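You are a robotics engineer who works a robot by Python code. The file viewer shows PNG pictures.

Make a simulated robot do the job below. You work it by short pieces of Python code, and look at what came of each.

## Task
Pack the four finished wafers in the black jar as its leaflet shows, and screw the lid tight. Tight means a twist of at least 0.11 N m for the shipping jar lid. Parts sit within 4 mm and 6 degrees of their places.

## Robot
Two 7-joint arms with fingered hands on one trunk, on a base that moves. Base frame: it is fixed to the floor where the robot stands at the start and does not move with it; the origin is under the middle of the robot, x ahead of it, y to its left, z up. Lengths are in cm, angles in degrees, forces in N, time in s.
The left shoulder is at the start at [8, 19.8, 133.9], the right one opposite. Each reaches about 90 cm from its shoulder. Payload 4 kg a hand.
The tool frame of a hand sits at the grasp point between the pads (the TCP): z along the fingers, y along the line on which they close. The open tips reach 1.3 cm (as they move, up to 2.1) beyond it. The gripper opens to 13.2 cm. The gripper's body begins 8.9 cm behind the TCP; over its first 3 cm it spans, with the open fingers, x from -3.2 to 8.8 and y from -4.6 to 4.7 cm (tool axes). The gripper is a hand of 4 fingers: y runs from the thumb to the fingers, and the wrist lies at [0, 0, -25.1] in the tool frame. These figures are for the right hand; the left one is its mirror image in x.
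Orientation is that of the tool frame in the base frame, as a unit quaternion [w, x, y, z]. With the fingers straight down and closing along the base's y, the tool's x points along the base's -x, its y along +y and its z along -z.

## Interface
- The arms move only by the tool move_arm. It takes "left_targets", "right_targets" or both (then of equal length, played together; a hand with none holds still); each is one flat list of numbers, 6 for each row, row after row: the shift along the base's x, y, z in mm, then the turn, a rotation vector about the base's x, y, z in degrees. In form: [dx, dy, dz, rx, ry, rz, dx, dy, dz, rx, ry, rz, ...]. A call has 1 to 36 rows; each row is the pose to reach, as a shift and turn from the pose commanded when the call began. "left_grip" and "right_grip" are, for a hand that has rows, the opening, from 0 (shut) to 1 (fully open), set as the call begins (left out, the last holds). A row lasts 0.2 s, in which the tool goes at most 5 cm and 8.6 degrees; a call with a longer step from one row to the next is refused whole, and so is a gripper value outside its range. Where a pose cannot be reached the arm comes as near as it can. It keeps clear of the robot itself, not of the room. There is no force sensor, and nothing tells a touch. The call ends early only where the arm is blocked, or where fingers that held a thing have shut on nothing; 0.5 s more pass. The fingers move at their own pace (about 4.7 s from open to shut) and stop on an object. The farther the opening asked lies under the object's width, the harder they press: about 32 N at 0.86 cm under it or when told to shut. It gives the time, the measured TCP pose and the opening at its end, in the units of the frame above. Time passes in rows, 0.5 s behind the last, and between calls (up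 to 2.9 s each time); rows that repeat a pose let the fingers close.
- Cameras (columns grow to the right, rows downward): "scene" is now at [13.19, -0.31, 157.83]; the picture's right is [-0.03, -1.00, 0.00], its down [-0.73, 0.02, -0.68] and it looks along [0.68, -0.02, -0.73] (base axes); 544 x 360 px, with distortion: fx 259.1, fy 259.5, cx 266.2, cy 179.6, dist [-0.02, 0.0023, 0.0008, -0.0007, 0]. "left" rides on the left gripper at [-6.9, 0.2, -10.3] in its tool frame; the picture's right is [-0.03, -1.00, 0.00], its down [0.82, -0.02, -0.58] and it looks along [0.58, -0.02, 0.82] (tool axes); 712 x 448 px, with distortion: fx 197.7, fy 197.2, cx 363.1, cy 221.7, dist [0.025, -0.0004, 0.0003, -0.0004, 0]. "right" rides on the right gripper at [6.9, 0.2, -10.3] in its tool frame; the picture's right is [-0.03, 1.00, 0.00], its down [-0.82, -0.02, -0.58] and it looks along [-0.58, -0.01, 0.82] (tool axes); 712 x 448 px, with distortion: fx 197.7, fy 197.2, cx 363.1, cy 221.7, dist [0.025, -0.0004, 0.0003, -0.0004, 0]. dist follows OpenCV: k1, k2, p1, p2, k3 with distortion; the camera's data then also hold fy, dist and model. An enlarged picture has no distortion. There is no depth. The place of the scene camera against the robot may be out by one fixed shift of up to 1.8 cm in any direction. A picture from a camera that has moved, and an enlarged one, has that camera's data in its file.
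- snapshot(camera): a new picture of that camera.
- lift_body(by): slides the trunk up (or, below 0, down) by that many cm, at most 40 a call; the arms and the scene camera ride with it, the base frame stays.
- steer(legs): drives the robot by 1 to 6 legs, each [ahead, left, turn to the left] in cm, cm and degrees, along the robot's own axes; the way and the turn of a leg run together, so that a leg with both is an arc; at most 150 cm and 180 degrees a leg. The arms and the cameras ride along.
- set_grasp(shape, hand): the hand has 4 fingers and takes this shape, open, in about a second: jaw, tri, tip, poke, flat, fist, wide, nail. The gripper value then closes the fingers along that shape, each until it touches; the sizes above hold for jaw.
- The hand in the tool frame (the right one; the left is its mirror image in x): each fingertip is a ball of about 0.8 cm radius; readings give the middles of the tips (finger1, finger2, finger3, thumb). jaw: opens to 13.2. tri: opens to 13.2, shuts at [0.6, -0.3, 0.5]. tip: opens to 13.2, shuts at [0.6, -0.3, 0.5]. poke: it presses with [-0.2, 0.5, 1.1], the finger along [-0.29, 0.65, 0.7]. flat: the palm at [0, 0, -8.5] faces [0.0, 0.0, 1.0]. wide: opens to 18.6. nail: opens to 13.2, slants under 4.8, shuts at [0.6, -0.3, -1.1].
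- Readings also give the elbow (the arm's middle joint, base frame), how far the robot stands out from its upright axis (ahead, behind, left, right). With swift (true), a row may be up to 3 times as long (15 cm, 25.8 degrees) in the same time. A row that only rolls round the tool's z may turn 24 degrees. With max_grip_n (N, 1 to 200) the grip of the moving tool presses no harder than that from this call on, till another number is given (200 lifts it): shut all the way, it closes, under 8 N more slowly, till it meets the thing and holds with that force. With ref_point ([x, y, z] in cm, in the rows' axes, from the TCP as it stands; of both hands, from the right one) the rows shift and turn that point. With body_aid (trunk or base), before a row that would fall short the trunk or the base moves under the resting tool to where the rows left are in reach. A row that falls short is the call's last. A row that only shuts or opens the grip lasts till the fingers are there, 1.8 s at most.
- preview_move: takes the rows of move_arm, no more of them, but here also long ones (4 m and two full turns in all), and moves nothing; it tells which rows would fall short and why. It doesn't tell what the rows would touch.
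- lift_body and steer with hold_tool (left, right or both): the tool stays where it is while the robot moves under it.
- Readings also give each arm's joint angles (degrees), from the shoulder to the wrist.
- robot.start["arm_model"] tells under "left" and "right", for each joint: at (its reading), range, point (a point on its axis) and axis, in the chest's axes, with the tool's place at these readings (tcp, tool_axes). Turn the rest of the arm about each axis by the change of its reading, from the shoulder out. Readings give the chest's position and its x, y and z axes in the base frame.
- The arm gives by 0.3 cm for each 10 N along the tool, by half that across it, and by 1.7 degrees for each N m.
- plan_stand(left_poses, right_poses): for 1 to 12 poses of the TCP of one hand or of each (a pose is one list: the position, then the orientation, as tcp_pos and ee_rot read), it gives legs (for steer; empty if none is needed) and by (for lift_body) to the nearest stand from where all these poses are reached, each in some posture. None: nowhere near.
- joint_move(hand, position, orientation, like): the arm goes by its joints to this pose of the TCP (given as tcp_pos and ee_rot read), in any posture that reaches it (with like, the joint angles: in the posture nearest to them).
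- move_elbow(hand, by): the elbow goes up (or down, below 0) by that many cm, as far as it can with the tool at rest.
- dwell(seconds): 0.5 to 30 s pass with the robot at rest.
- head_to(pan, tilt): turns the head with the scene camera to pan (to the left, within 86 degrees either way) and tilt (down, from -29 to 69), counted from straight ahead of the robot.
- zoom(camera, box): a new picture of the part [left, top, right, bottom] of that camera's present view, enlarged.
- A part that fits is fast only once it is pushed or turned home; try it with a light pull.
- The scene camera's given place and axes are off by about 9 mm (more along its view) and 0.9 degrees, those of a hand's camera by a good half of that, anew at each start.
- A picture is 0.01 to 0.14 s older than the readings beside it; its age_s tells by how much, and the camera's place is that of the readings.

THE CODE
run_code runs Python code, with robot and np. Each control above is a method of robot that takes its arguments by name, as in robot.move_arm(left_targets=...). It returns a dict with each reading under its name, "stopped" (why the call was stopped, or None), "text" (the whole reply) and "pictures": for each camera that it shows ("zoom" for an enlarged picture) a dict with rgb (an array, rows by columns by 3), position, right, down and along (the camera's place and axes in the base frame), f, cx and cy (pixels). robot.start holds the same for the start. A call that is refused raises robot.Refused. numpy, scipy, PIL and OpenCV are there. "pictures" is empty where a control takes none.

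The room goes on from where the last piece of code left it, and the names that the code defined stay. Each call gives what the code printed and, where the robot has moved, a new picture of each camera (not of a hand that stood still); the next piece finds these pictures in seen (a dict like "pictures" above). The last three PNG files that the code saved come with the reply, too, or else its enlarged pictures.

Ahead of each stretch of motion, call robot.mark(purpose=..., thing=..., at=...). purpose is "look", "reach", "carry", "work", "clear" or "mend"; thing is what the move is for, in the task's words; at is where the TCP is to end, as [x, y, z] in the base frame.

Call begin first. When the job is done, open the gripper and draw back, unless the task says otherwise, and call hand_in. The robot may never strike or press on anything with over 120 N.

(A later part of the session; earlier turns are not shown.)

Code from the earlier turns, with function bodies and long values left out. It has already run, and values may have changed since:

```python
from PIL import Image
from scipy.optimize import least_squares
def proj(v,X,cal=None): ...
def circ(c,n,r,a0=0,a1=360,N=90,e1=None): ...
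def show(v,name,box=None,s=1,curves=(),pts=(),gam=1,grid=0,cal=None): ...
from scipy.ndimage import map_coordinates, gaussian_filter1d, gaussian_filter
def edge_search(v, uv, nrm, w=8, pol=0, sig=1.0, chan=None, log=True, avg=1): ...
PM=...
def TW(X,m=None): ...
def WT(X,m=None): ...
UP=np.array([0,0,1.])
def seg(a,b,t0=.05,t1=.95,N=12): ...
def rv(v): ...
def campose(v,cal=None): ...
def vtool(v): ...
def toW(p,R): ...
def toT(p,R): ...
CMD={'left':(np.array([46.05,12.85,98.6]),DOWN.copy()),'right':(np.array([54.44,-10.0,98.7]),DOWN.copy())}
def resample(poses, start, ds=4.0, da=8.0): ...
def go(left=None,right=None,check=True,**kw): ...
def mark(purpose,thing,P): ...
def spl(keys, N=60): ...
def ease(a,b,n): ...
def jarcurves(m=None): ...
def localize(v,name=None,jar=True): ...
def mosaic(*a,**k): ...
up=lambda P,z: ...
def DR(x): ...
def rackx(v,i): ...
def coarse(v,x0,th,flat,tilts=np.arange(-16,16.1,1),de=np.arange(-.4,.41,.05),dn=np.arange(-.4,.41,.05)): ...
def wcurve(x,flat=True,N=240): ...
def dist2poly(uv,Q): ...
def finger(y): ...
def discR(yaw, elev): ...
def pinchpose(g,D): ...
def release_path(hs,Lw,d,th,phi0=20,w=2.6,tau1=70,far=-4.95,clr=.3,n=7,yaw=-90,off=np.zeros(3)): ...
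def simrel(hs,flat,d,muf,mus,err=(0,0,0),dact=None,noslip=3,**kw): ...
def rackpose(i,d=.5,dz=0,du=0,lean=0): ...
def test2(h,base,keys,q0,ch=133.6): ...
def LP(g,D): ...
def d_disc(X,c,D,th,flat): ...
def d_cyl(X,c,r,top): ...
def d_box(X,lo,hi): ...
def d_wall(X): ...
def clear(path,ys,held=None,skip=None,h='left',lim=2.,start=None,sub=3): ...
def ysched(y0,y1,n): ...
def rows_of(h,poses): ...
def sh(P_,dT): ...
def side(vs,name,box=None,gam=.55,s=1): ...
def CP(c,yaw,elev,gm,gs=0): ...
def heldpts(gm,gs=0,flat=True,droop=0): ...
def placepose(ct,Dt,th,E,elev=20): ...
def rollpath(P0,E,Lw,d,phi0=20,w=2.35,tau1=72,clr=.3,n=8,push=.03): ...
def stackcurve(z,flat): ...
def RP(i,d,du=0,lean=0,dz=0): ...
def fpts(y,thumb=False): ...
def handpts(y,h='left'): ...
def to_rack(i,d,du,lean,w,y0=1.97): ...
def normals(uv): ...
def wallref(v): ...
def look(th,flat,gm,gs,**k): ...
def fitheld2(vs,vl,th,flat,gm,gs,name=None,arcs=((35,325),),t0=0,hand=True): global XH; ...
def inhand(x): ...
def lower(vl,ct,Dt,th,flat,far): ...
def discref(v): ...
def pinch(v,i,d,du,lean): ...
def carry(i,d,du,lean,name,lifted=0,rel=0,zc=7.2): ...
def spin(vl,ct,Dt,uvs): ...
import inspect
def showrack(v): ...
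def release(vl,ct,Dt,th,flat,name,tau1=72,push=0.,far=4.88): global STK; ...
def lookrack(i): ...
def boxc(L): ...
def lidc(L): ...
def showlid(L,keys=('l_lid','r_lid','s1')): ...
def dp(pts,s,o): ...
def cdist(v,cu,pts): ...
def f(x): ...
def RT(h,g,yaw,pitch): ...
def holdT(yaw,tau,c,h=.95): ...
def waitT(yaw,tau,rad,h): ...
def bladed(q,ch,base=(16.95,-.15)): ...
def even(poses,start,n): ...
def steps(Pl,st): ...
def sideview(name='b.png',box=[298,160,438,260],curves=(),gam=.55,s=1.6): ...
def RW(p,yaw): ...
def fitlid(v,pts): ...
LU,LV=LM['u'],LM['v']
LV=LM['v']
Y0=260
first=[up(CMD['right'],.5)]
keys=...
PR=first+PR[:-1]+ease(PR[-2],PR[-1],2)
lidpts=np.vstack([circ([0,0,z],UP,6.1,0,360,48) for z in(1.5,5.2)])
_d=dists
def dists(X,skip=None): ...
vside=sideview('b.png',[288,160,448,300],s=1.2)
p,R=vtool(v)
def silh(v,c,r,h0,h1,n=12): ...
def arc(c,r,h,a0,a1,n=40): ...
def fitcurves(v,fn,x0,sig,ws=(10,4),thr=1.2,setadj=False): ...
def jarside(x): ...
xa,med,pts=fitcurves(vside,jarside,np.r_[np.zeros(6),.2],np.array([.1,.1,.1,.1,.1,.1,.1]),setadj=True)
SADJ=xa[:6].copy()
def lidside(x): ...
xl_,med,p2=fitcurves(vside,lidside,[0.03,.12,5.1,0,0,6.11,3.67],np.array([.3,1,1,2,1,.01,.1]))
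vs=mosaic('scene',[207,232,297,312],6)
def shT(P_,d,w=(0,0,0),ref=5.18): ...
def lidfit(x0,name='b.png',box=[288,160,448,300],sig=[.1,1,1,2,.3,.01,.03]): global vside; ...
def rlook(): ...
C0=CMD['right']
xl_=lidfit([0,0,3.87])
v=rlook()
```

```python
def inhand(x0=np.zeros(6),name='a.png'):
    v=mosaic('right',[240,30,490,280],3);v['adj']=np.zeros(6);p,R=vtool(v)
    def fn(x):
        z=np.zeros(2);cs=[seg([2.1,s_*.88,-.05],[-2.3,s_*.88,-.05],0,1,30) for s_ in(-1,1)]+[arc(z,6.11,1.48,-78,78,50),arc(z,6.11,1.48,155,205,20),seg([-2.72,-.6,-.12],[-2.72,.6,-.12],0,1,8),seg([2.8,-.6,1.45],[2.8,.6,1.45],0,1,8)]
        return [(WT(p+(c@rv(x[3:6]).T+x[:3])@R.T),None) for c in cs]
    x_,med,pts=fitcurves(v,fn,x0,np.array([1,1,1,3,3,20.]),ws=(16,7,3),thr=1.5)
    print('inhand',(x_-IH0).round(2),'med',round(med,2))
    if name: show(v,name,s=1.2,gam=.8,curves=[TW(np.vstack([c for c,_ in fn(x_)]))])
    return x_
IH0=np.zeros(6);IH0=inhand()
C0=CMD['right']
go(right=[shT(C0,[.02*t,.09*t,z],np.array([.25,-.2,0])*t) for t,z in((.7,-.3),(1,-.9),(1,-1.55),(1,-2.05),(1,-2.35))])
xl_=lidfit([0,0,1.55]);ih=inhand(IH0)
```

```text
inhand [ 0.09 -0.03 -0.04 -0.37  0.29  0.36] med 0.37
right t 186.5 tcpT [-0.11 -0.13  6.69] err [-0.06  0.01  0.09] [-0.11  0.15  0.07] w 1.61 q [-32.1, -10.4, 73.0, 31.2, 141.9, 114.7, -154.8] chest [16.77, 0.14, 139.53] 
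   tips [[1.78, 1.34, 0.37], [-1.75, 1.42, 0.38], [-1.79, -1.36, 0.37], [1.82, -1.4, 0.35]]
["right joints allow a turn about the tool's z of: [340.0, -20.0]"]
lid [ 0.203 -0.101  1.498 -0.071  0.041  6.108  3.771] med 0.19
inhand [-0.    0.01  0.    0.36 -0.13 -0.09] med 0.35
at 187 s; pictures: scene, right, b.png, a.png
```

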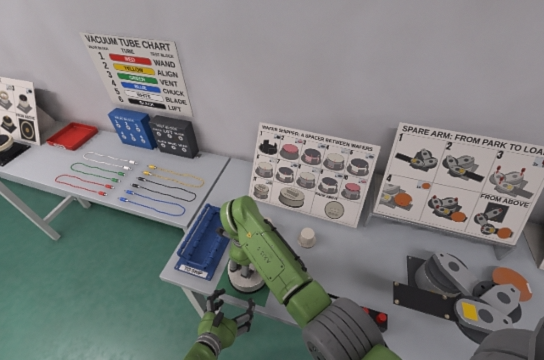

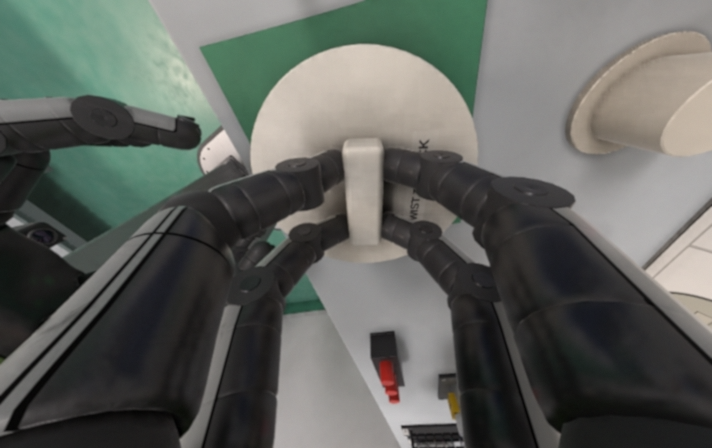

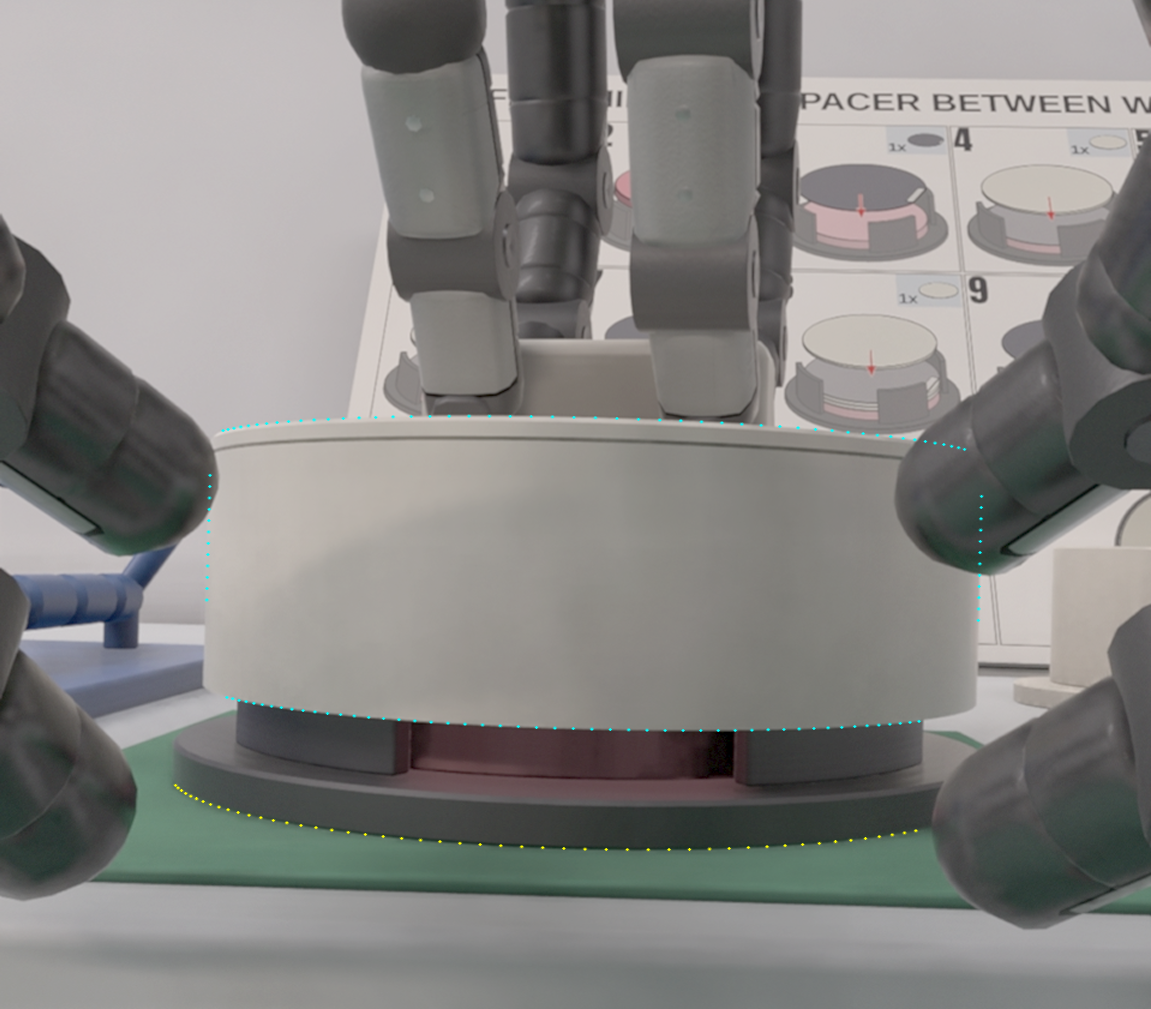

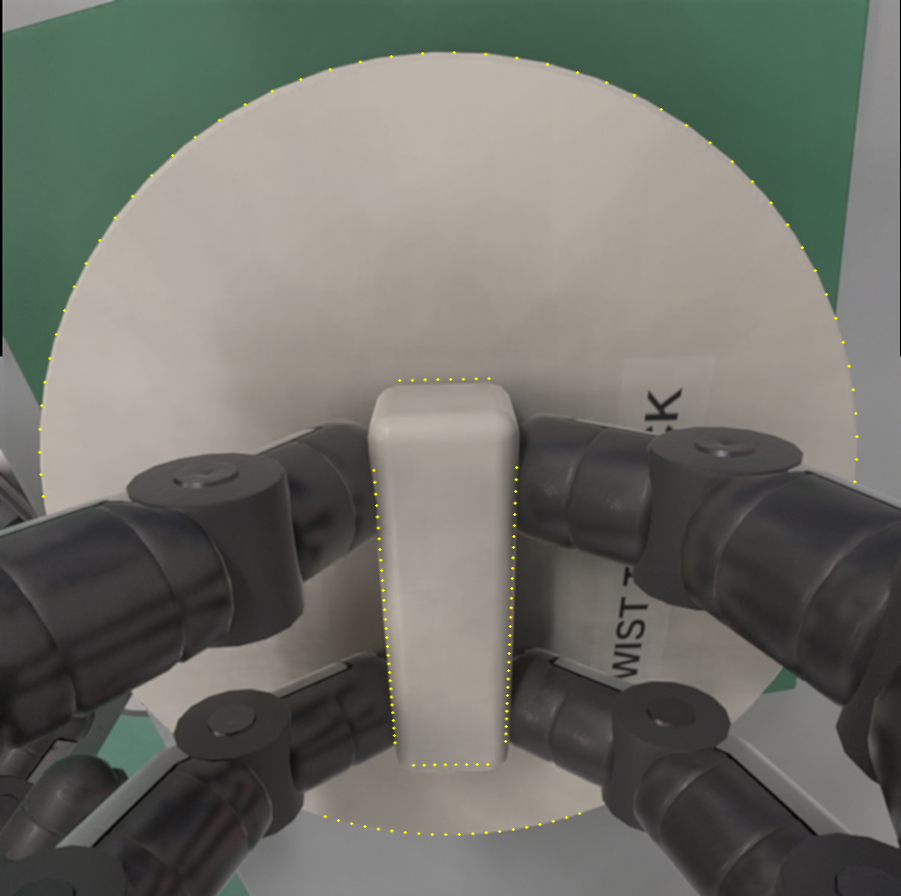

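```python
def lidside(x):
    z=np.zeros(2);r=x[5];cs=[arc(z,r,0,115,235,50),arc(z,r,x[6],122,222,50)]+[c-[x[0],x[1],0] for c in silh(vside,x[:2],r,.2,1.7)];Rm=rv([x[3],x[4],0])
    return [(c@Rm.T+x[:3],None) for c in cs]
def lidfit(x0,name='b.png',box=[298,165,438,245],sig=[.15,1,1,2,.3,.003,.003]):
    global vside
    vside=mosaic('left',box,6);vside['adj']=SADJ.copy()
    x_,med,_=fitcurves(vside,lidside,np.r_[x0,0,0,6.09,3.74],np.array(sig));print('lid',x_[:5].round(3),'med',round(med,2),'front edge h',round(x_[2]+6.1*np.sin(np.radians(x_[4])),3))
    if name: Image.fromarray(show(vside,None,s=1.6,gam=.45,curves=[TW(jarside(xa)[2][0]),TW(np.vstack([c for c,_ in lidside(x_)]))])[::-1,::-1]).save(name)
    return x_
xl_=lidfit([0,-.1,1.5],None);IH0=ih.copy()
C0=CMD['right']
go(right=[shT(C0,[.03,.08,-.22]),shT(C0,[.03,.08,-.4])])
xl_=lidfit([0,0,1.15]);ih=inhand(IH0)
```

```text
lid [ 0.099 -0.096  1.522 -0.077 -0.114] med 0.19 front edge h 1.51
right t 187.4 tcpT [ 0.07 -0.06  6.29] err [0.1  0.01 0.09] [-0.11  0.15  0.07] w 1.61 q [-32.2, -9.6, 72.0, 30.9, 142.3, 114.0, -154.4] chest [16.77, 0.14, 139.54] 
   tips [[1.78, 1.34, 0.37], [-1.75, 1.42, 0.38], [-1.79, -1.36, 0.37], [1.82, -1.4, 0.35]]
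["right joints allow a turn about the tool's z of: [340.0, -20.0]"]
lid [ 0.122  0.055  1.103 -0.143  0.066] med 0.16 front edge h 1.11
inhand [-0.    0.    0.    0.7  -0.35 -0.09] med 0.33
at 187 s; pictures: scene, right, b.png, a.png
```

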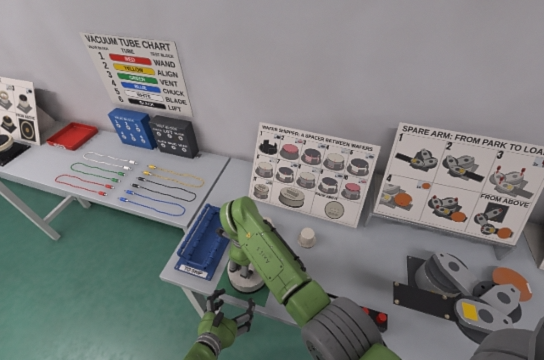

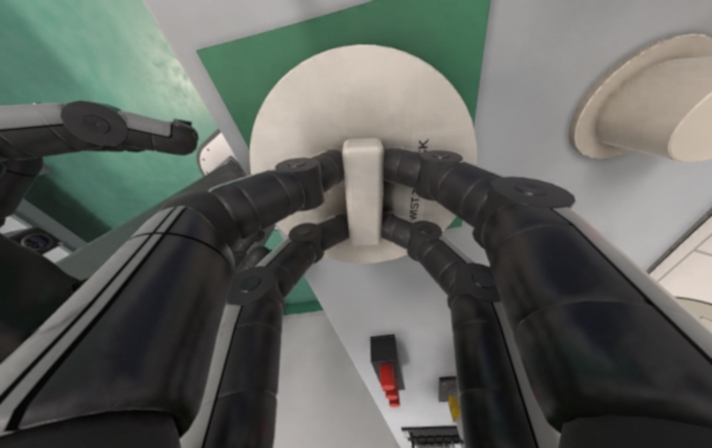

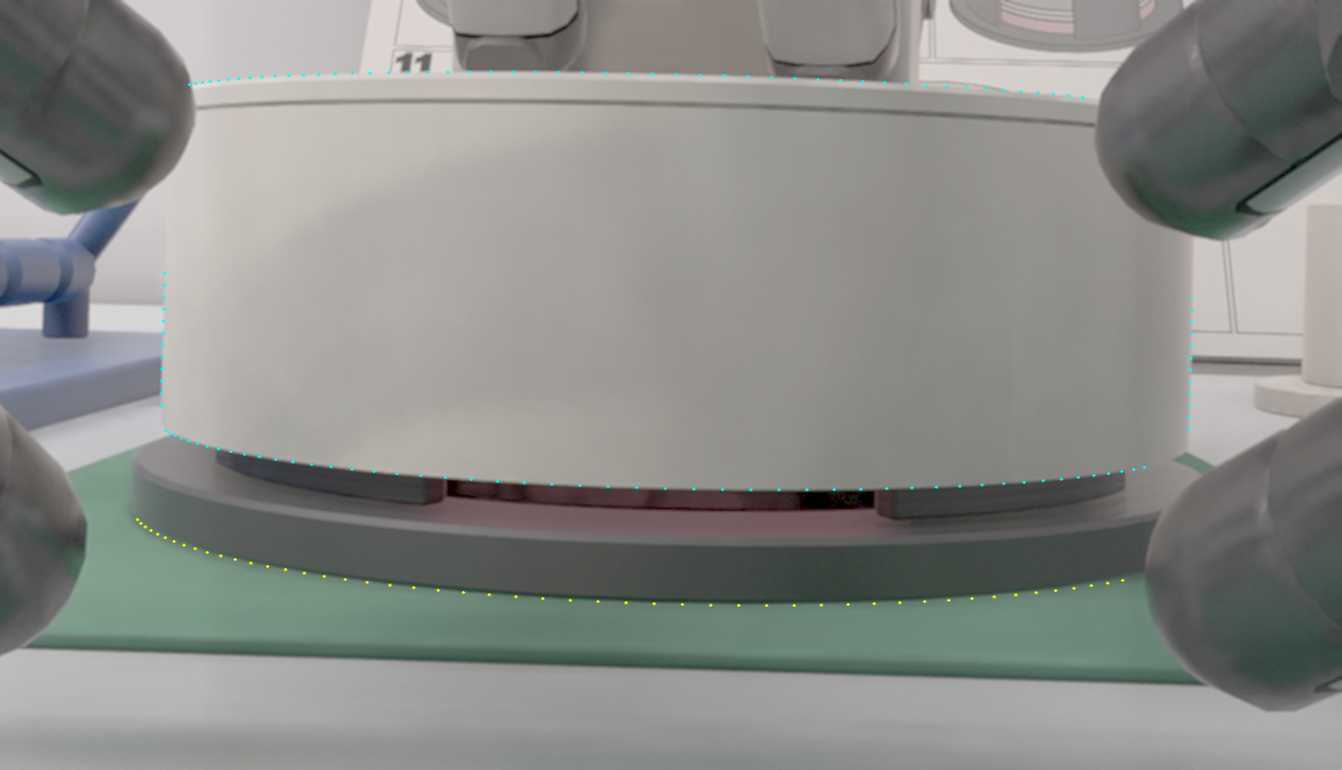

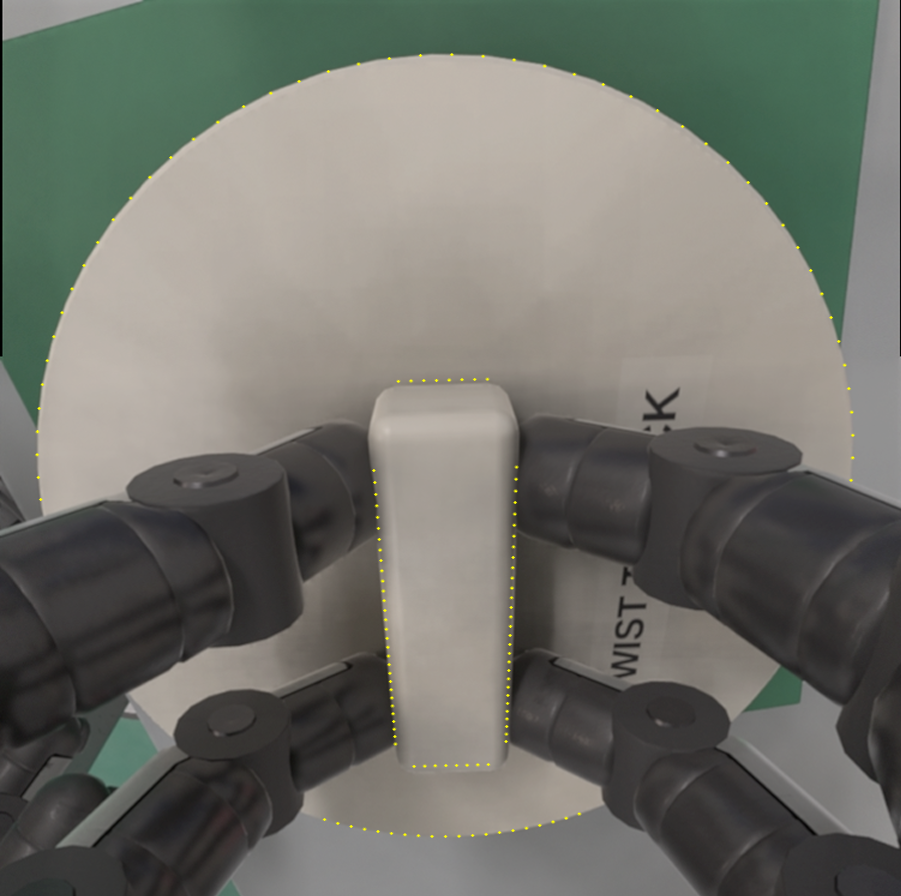

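```python
C0=CMD['right']
go(right=[shT(C0,[-.03,-.02,-.2])])
xl_=lidfit([0.1,0.05,1.02]);ih=inhand(ih,None)
def scenelook(name='a.png'):
    vs=mosaic('scene',[207,232,297,312],6);jx=localize(vs);show(vs,name,[90,140,420,400],3.2,gam=.5,curves=[TW(arc([0,0],6.38,.14,100,260))]);return vs
vs=scenelook()
```

```text
right t 187.9 tcpT [-0.05 -0.11  6.07] err [ 0.01 -0.03  0.07] [-0.02  0.08  0.07] w 1.61 q [-32.1, -9.8, 71.8, 31.1, 142.5, 113.7, -154.3] chest [16.76, 0.13, 139.54] 
   tips [[1.78, 1.34, 0.37], [-1.75, 1.42, 0.38], [-1.79, -1.36, 0.37], [1.82, -1.4, 0.35]]
["right joints allow a turn about the tool's z of: [340.0, -20.0]"]
lid [ 0.114 -0.008  0.926  0.026  0.147] med 0.21 front edge h 0.941
inhand [-0.01  0.   -0.02  0.12  0.08 -0.09] med 0.3
loc n [0, 33, 32, 16, 34] med 0.01 adj [ 0.   -0.01  0.05  0.   -0.02 -0.01] jar [0.11 0.  ] err vs cmd [-0.25 -0.    5.62] [ 0.03 -0.12 -0.01]
at 188 s; pictures: scene, b.png, a.png
```

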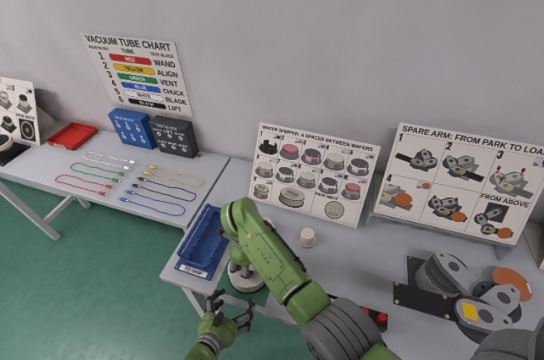

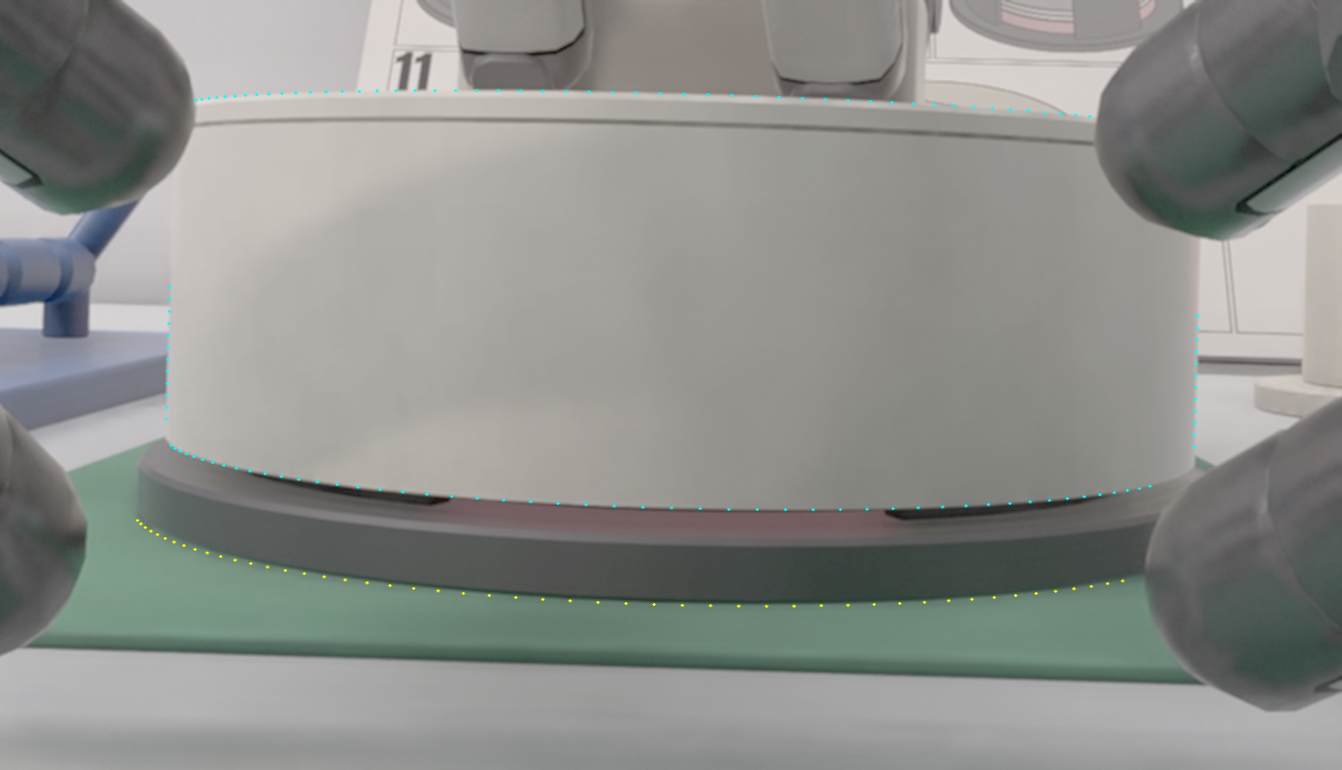

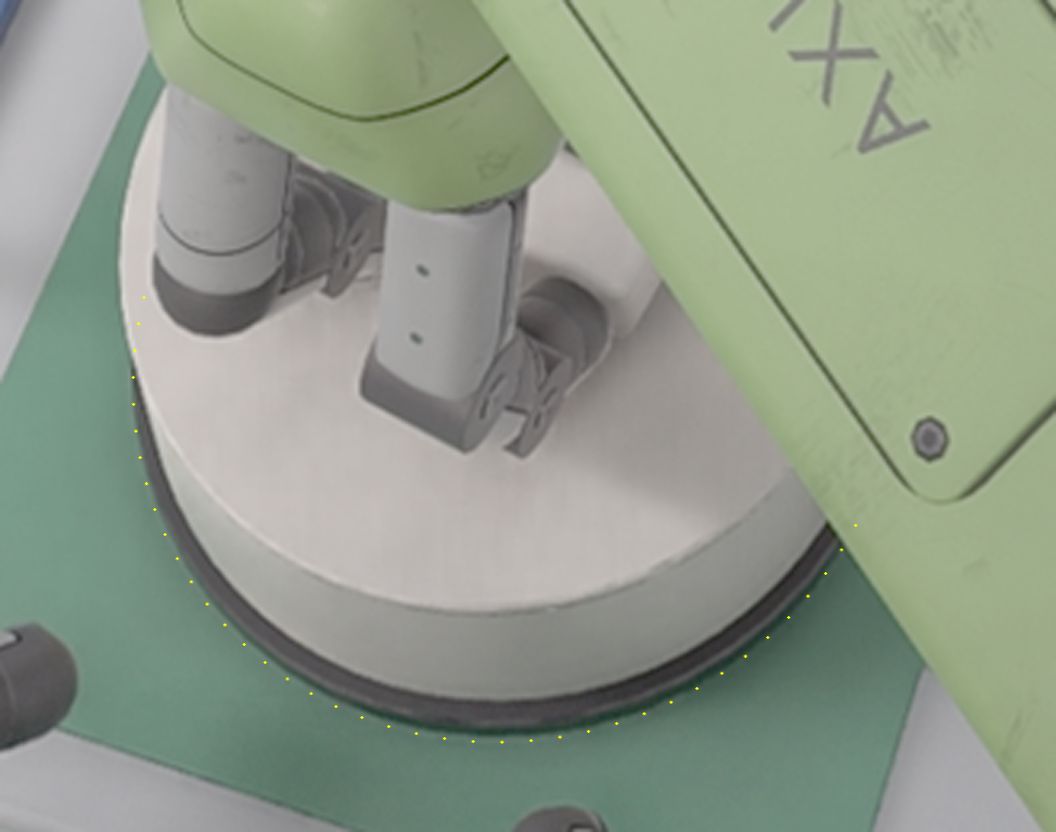

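```python
def unroll(v,c,r,hs,a0,a1,n=900):
    a=np.radians(np.linspace(a0,a1,n));X=np.stack(np.broadcast_arrays(c[0]+np.atleast_1d(r)[:,None]*np.cos(a),c[1]+np.atleast_1d(r)[:,None]*np.sin(a),np.array(hs)[:,None]),-1)
    uv=proj(v,TW(X.reshape(-1,3)));return np.stack([map_coordinates(v['rgb'][...,k].astype(np.float32),[uv[:,1],uv[:,0]],order=1) for k in range(3)],-1).reshape(*X.shape[:2],3)
def flangeimg(v,c): return unroll(v,c,6.38,np.linspace(1.2,0,100),120,230,1100)
FI0=flangeimg(vside,xl_[:2])
def enh(F,g=25): G=F.mean(-1);G=gaussian_filter(G,1.5);return np.clip(128+g*(G-gaussian_filter1d(G,60,axis=1)),0,255)
im=np.vstack([np.clip(FI0*5,0,255),np.repeat(enh(FI0)[...,None],3,-1),np.repeat(enh(FI0,80)[...,None],3,-1)]).astype(np.uint8);Image.fromarray(im).resize((1540,630)).save('a.png')
def facets(vs,c):
    a=np.linspace(118,250,400);cu=TW(arc(c,6.38,.14,a[0],a[-1],400));uv=proj(vs,cu);n=normals(uv)
    ts=np.arange(-3,3.01,.25);Pp=uv[:,None]+ts[None,:,None]*n[:,None];pr=map_coordinates(vs['rgb'][...,1].astype(np.float32),[Pp[...,1],Pp[...,0]],order=1);r=pr.mean(1)/pr.max(1)*6;r=r-gaussian_filter1d(r,25)
    return {N:np.mean(r*np.hanning(400)*np.exp(-1j*N*np.radians(a)))*4 for N in range(20,100,4)}
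F=facets(vs,[.11,0]);print({N:(round(abs(z),3),int(np.degrees(np.angle(z)))) for N,z in F.items()})
```

```text
{20: (np.float64(0.048), 95), 24: (np.float64(0.009), 92), 28: (np.float64(0.015), 179), 32: (np.float64(0.023), -169), 36: (np.float64(0.038), -130), 40: (np.float64(0.035), -138), 44: (np.float64(0.041), -174), 48: (np.float64(0.062), 160), 52: (np.float64(0.019), 162), 56: (np.float64(0.001), 27), 60: (np.float64(0.003), -34), 64: (np.float64(0.006), -103), 68: (np.float64(0.012), 8), 72: (np.float64(0.014), -4), 76: (np.float64(0.01), -12), 80: (np.float64(0.011), -11), 84: (np.float64(0.014), 151), 88: (np.float64(0.016), 70), 92: (np.float64(0.006), -65), 96: (np.float64(0.013), 155)}
at 188 s; pictures: a.png
```

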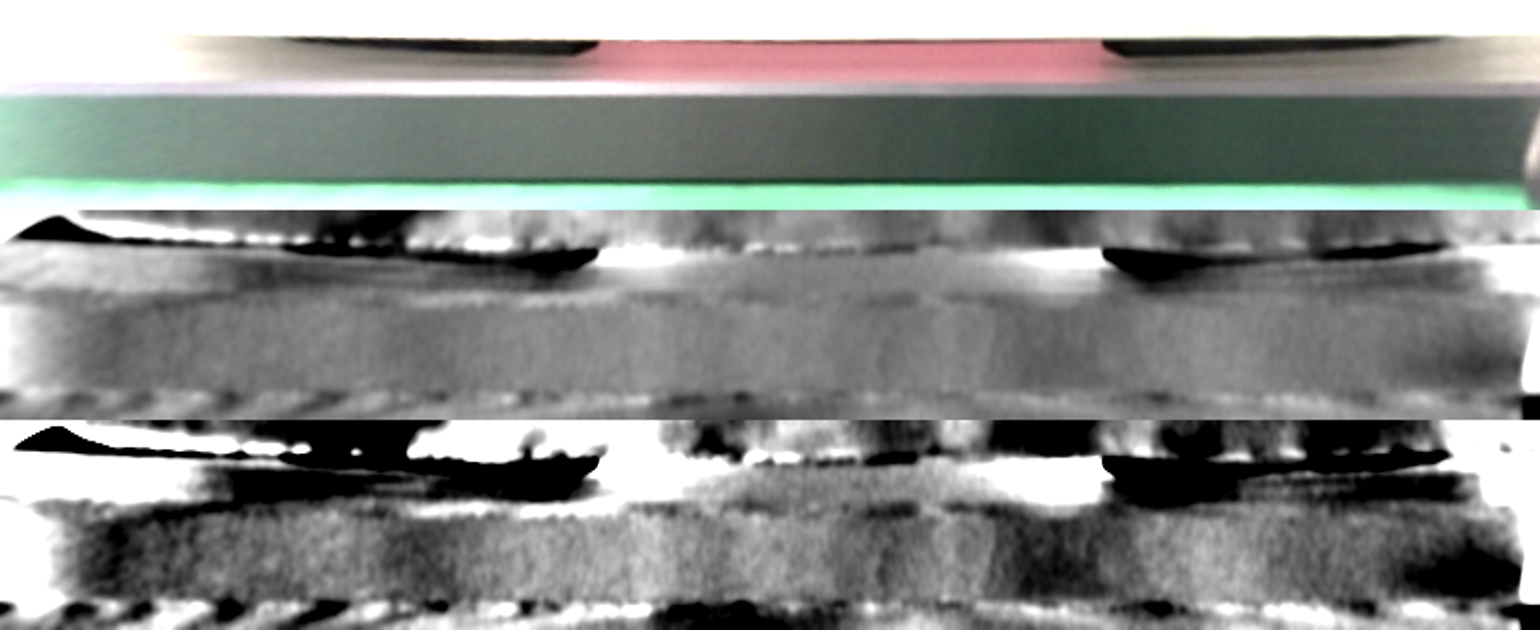

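```python
TURN=0.
def twist(deg,dz,n,dxy=(0,0),pre=0.):
    global TURN
    C0=CMD['right'];Pl=[shT(C0,[*dxy,-pre])] if pre else []
    Pl+=[shT(C0,[*dxy,-pre-dz*t],[0,0,-deg*t]) for t in np.linspace(0,1,n+1)[1:]]
    go(right=Pl);TURN+=deg
def check(h0):
    global xl_,ih
    xl_=lidfit([xl_[0],xl_[1],h0]);ih=inhand(ih,None);FI=flangeimg(vside,xl_[:2])
    im=np.vstack([np.clip(FI0*4,0,255),np.clip(FI*4,0,255)]).astype(np.uint8)
    for k in range(0,1100,100): im[96:104,k]=[255,0,0]
    Image.fromarray(im).resize((1430,390)).save('a.png');print('turned',TURN,'cmd h',WT(CMD['right'][0])[2].round(3),'squeeze',round(xl_[2]-(WT(CMD['right'][0])[2]-5.09),3))
mark('work','lid',shT(CMD['right'],[0,0,-.3]))
twist(30,0,4,(.04,0),pre=.17);check(.88)
```

```text
right t 189.3 tcpT [-0.03 -0.07  6.1 ] err [-0.02 -0.    0.27] [0.04 0.15 0.31] w 1.61 q [-32.2, -8.5, 67.9, 35.1, 141.2, 115.9, -125.7] chest [16.73, -0.03, 139.5] 
   tips [[1.78, 1.34, 0.37], [-1.75, 1.42, 0.38], [-1.79, -1.36, 0.37], [1.82, -1.4, 0.35]]
["right joints allow a turn about the tool's z of: [310.0, -50.0]"]
lid [ 0.152  0.029  0.942 -0.033  0.144] med 0.16 front edge h 0.957
inhand [-0.06  0.03 -0.11  0.11  0.95 -0.57] med 0.63
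turned 30.0 cmd h 5.83 squeeze 0.202
at 189 s; pictures: scene, right, b.png, a.png
```

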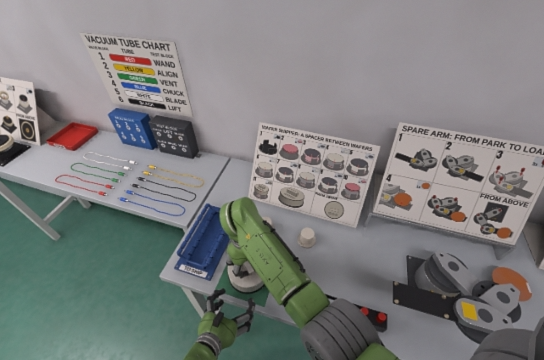

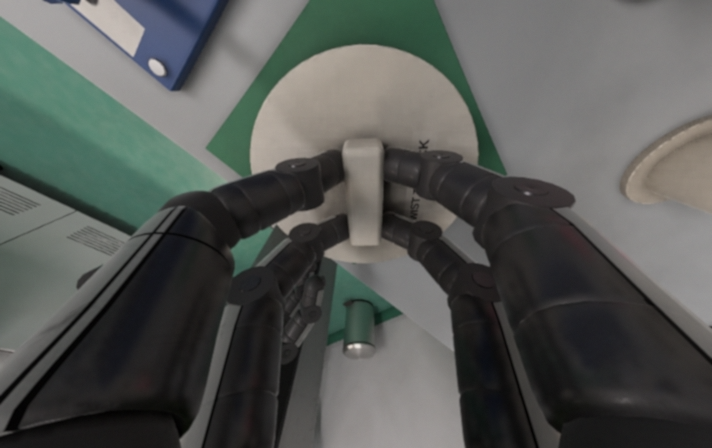

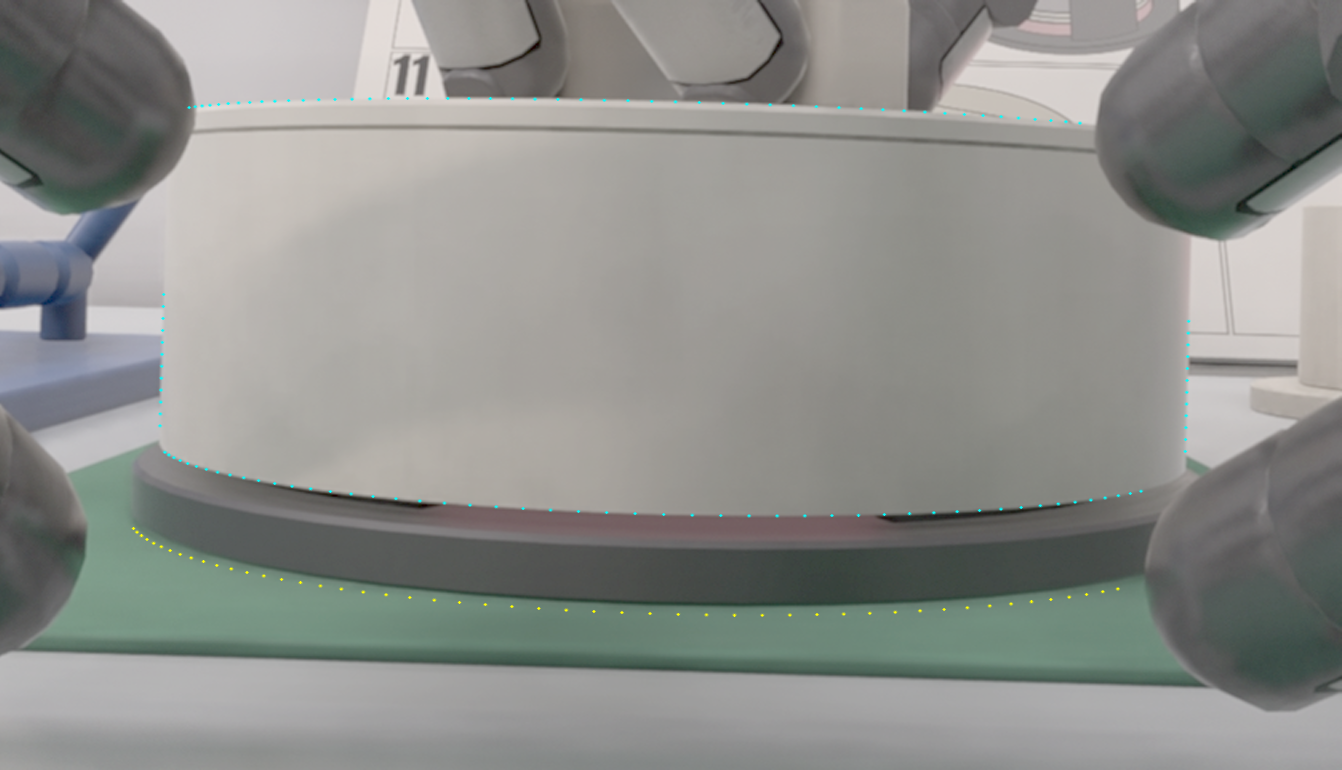

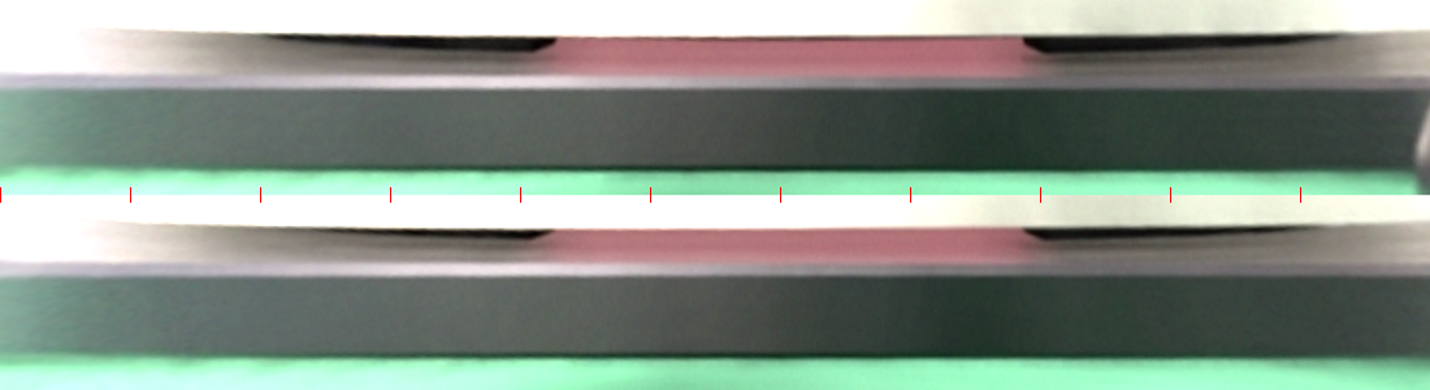

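```python
def gapof(FI):
    P_=FI[:,430:760].mean(1);hs=np.linspace(1.2,0,100);G=P_[:,1];d=np.gradient(G)
    def sub(i,s): a,b,c=s*d[i-1],s*d[i],s*d[i+1];return np.interp(i+.5*(a-c)/(a-2*b+c),np.arange(100),hs)
    lid=sub(np.argmin(d[:60]),-1);bot=sub(70+np.argmax(d[70:98]),1);k=int((1.2-lid)/1.2*99)
    band=FI[k+4:k+14].mean(0);red=gaussian_filter1d((band[:,0]-band[:,1])/(band.mean(1)+3),6);m=red>(red.max()+np.median(red[100:300]))/2
    return round(lid-bot,3),round(120+np.nonzero(m)[0].mean()/10,1),round(m.sum()/10,1),round(float(red.max()),2)
def check(h0=.88,pic=True):
    global xl_,ih,FI
    xl_=lidfit([xl_[0],xl_[1],h0],'b.png' if pic else None);ih=inhand(ih,None);FI=flangeimg(vside,xl_[:2]);g=gapof(FI);FIS.append(FI)
    im=np.vstack([np.clip(F_*4,0,255) for F_ in FIS[-5:]]).astype(np.uint8)
    if pic: Image.fromarray(im).resize((1430,int(len(im)*1.8))).save('a.png')
    print('== turned',TURN,'cmd h',WT(CMD['right'][0])[2].round(3),'rim over mat, pink centre, width, contrast',g,'twist',(ih-IH0)[5].round(2));return g
FIS=[FI0,flangeimg(vside,xl_[:2])];print([gapof(F_) for F_ in FIS])
twist(62,.05,4);check();
```

```text
[(np.float64(0.847), np.float64(180.6), np.float64(38.5), 0.46), (np.float64(0.816), np.float64(180.7), np.float64(38.5), 0.43)]
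right t 190.4 tcpT [-0.03 -0.05  6.01] err [-0.04 -0.01  0.23] [-0.06  0.    0.36] w 1.61 q [-32.3, -6.0, 59.9, 43.5, 138.4, 120.9, -66.3] chest [16.7, 0.07, 139.48] 
   tips [[1.78, 1.34, 0.37], [-1.75, 1.42, 0.38], [-1.79, -1.36, 0.37], [1.82, -1.4, 0.35]]
["right joints allow a turn about the tool's z of: [250.0, -110.0]"]
lid [0.137 0.051 0.847 0.022 0.096] med 0.18 front edge h 0.857
inhand [-0.05  0.03 -0.1   1.12  0.79 -0.59] med 0.83
== turned 92.0 cmd h 5.78 rim over mat, pink centre, width, contrast (np.float64(0.748), np.float64(181.0), np.float64(36.2), 0.28) twist -0.59
at 190 s; pictures: scene, right, b.png, a.png
```

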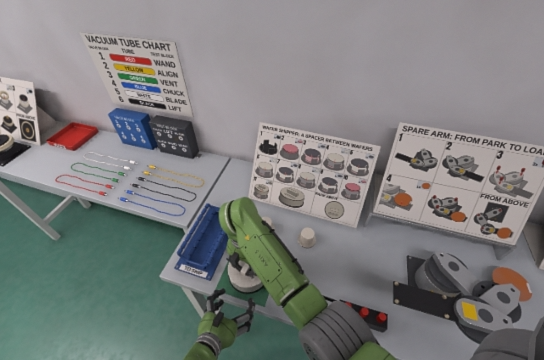

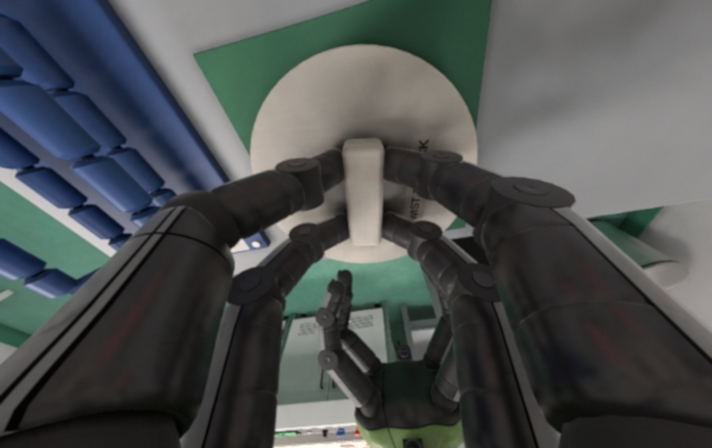

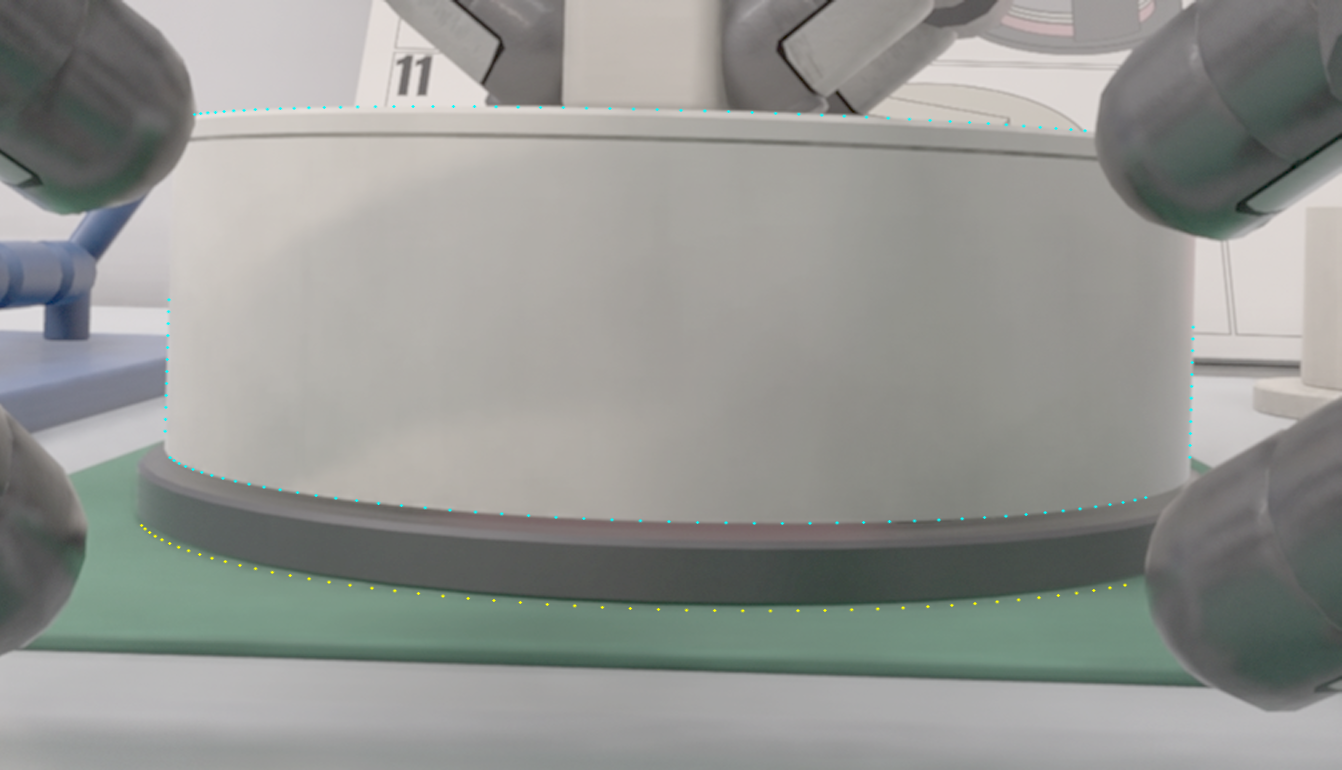

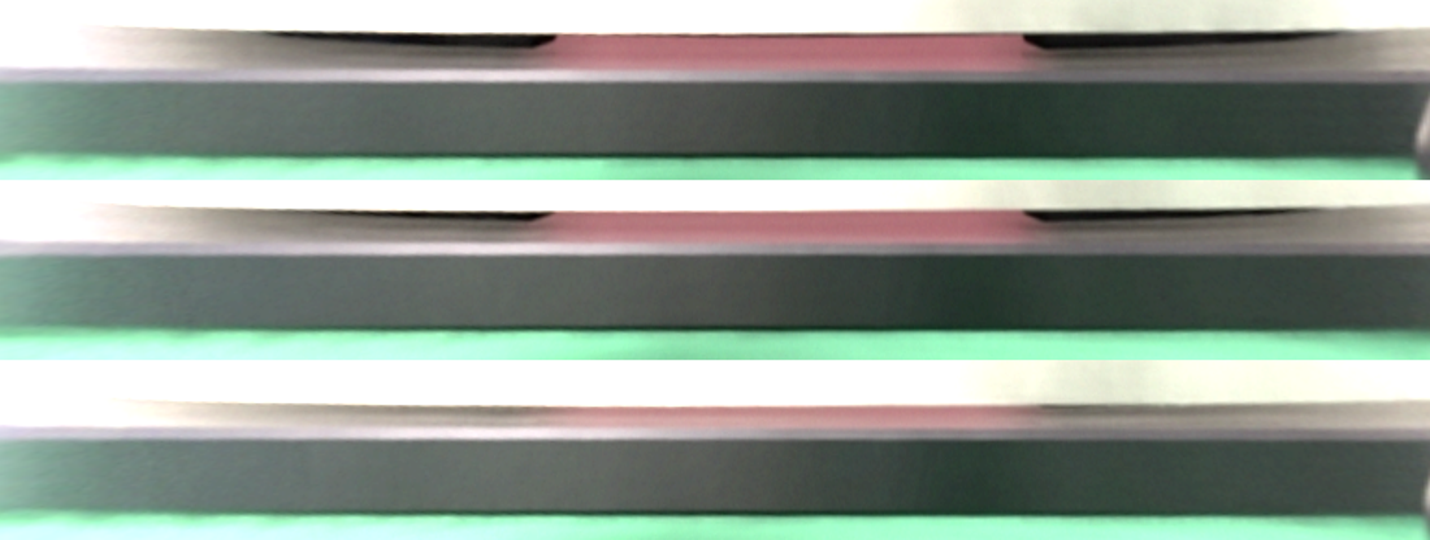

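```python
twist(53,.09,3,(.03,0));check(.8);
```

```text
right t 191.4 tcpT [0.07 0.18 5.96] err [-0.01  0.23  0.27] [ 0.36 -0.09  0.04] w 1.61 q [-32.0, -3.6, 52.6, 51.0, 136.7, 124.4, -15.5] chest [16.72, 0.11, 139.48] 
   tips [[1.78, 1.34, 0.37], [-1.75, 1.42, 0.38], [-1.79, -1.36, 0.37], [1.82, -1.4, 0.35]]
["right joints allow a turn about the tool's z of: [190.0, -160.0]"]
lid [0.168 0.024 0.787 0.023 0.165] med 0.16 front edge h 0.805
inhand [-0.01  0.03 -0.02  0.61  0.11 -0.57] med 0.37
== turned 145.0 cmd h 5.69 rim over mat, pink centre, width, contrast (np.float64(0.694), np.float64(179.9), np.float64(25.9), 0.09) twist -0.57
at 191 s; pictures: scene, right, b.png, a.png
```

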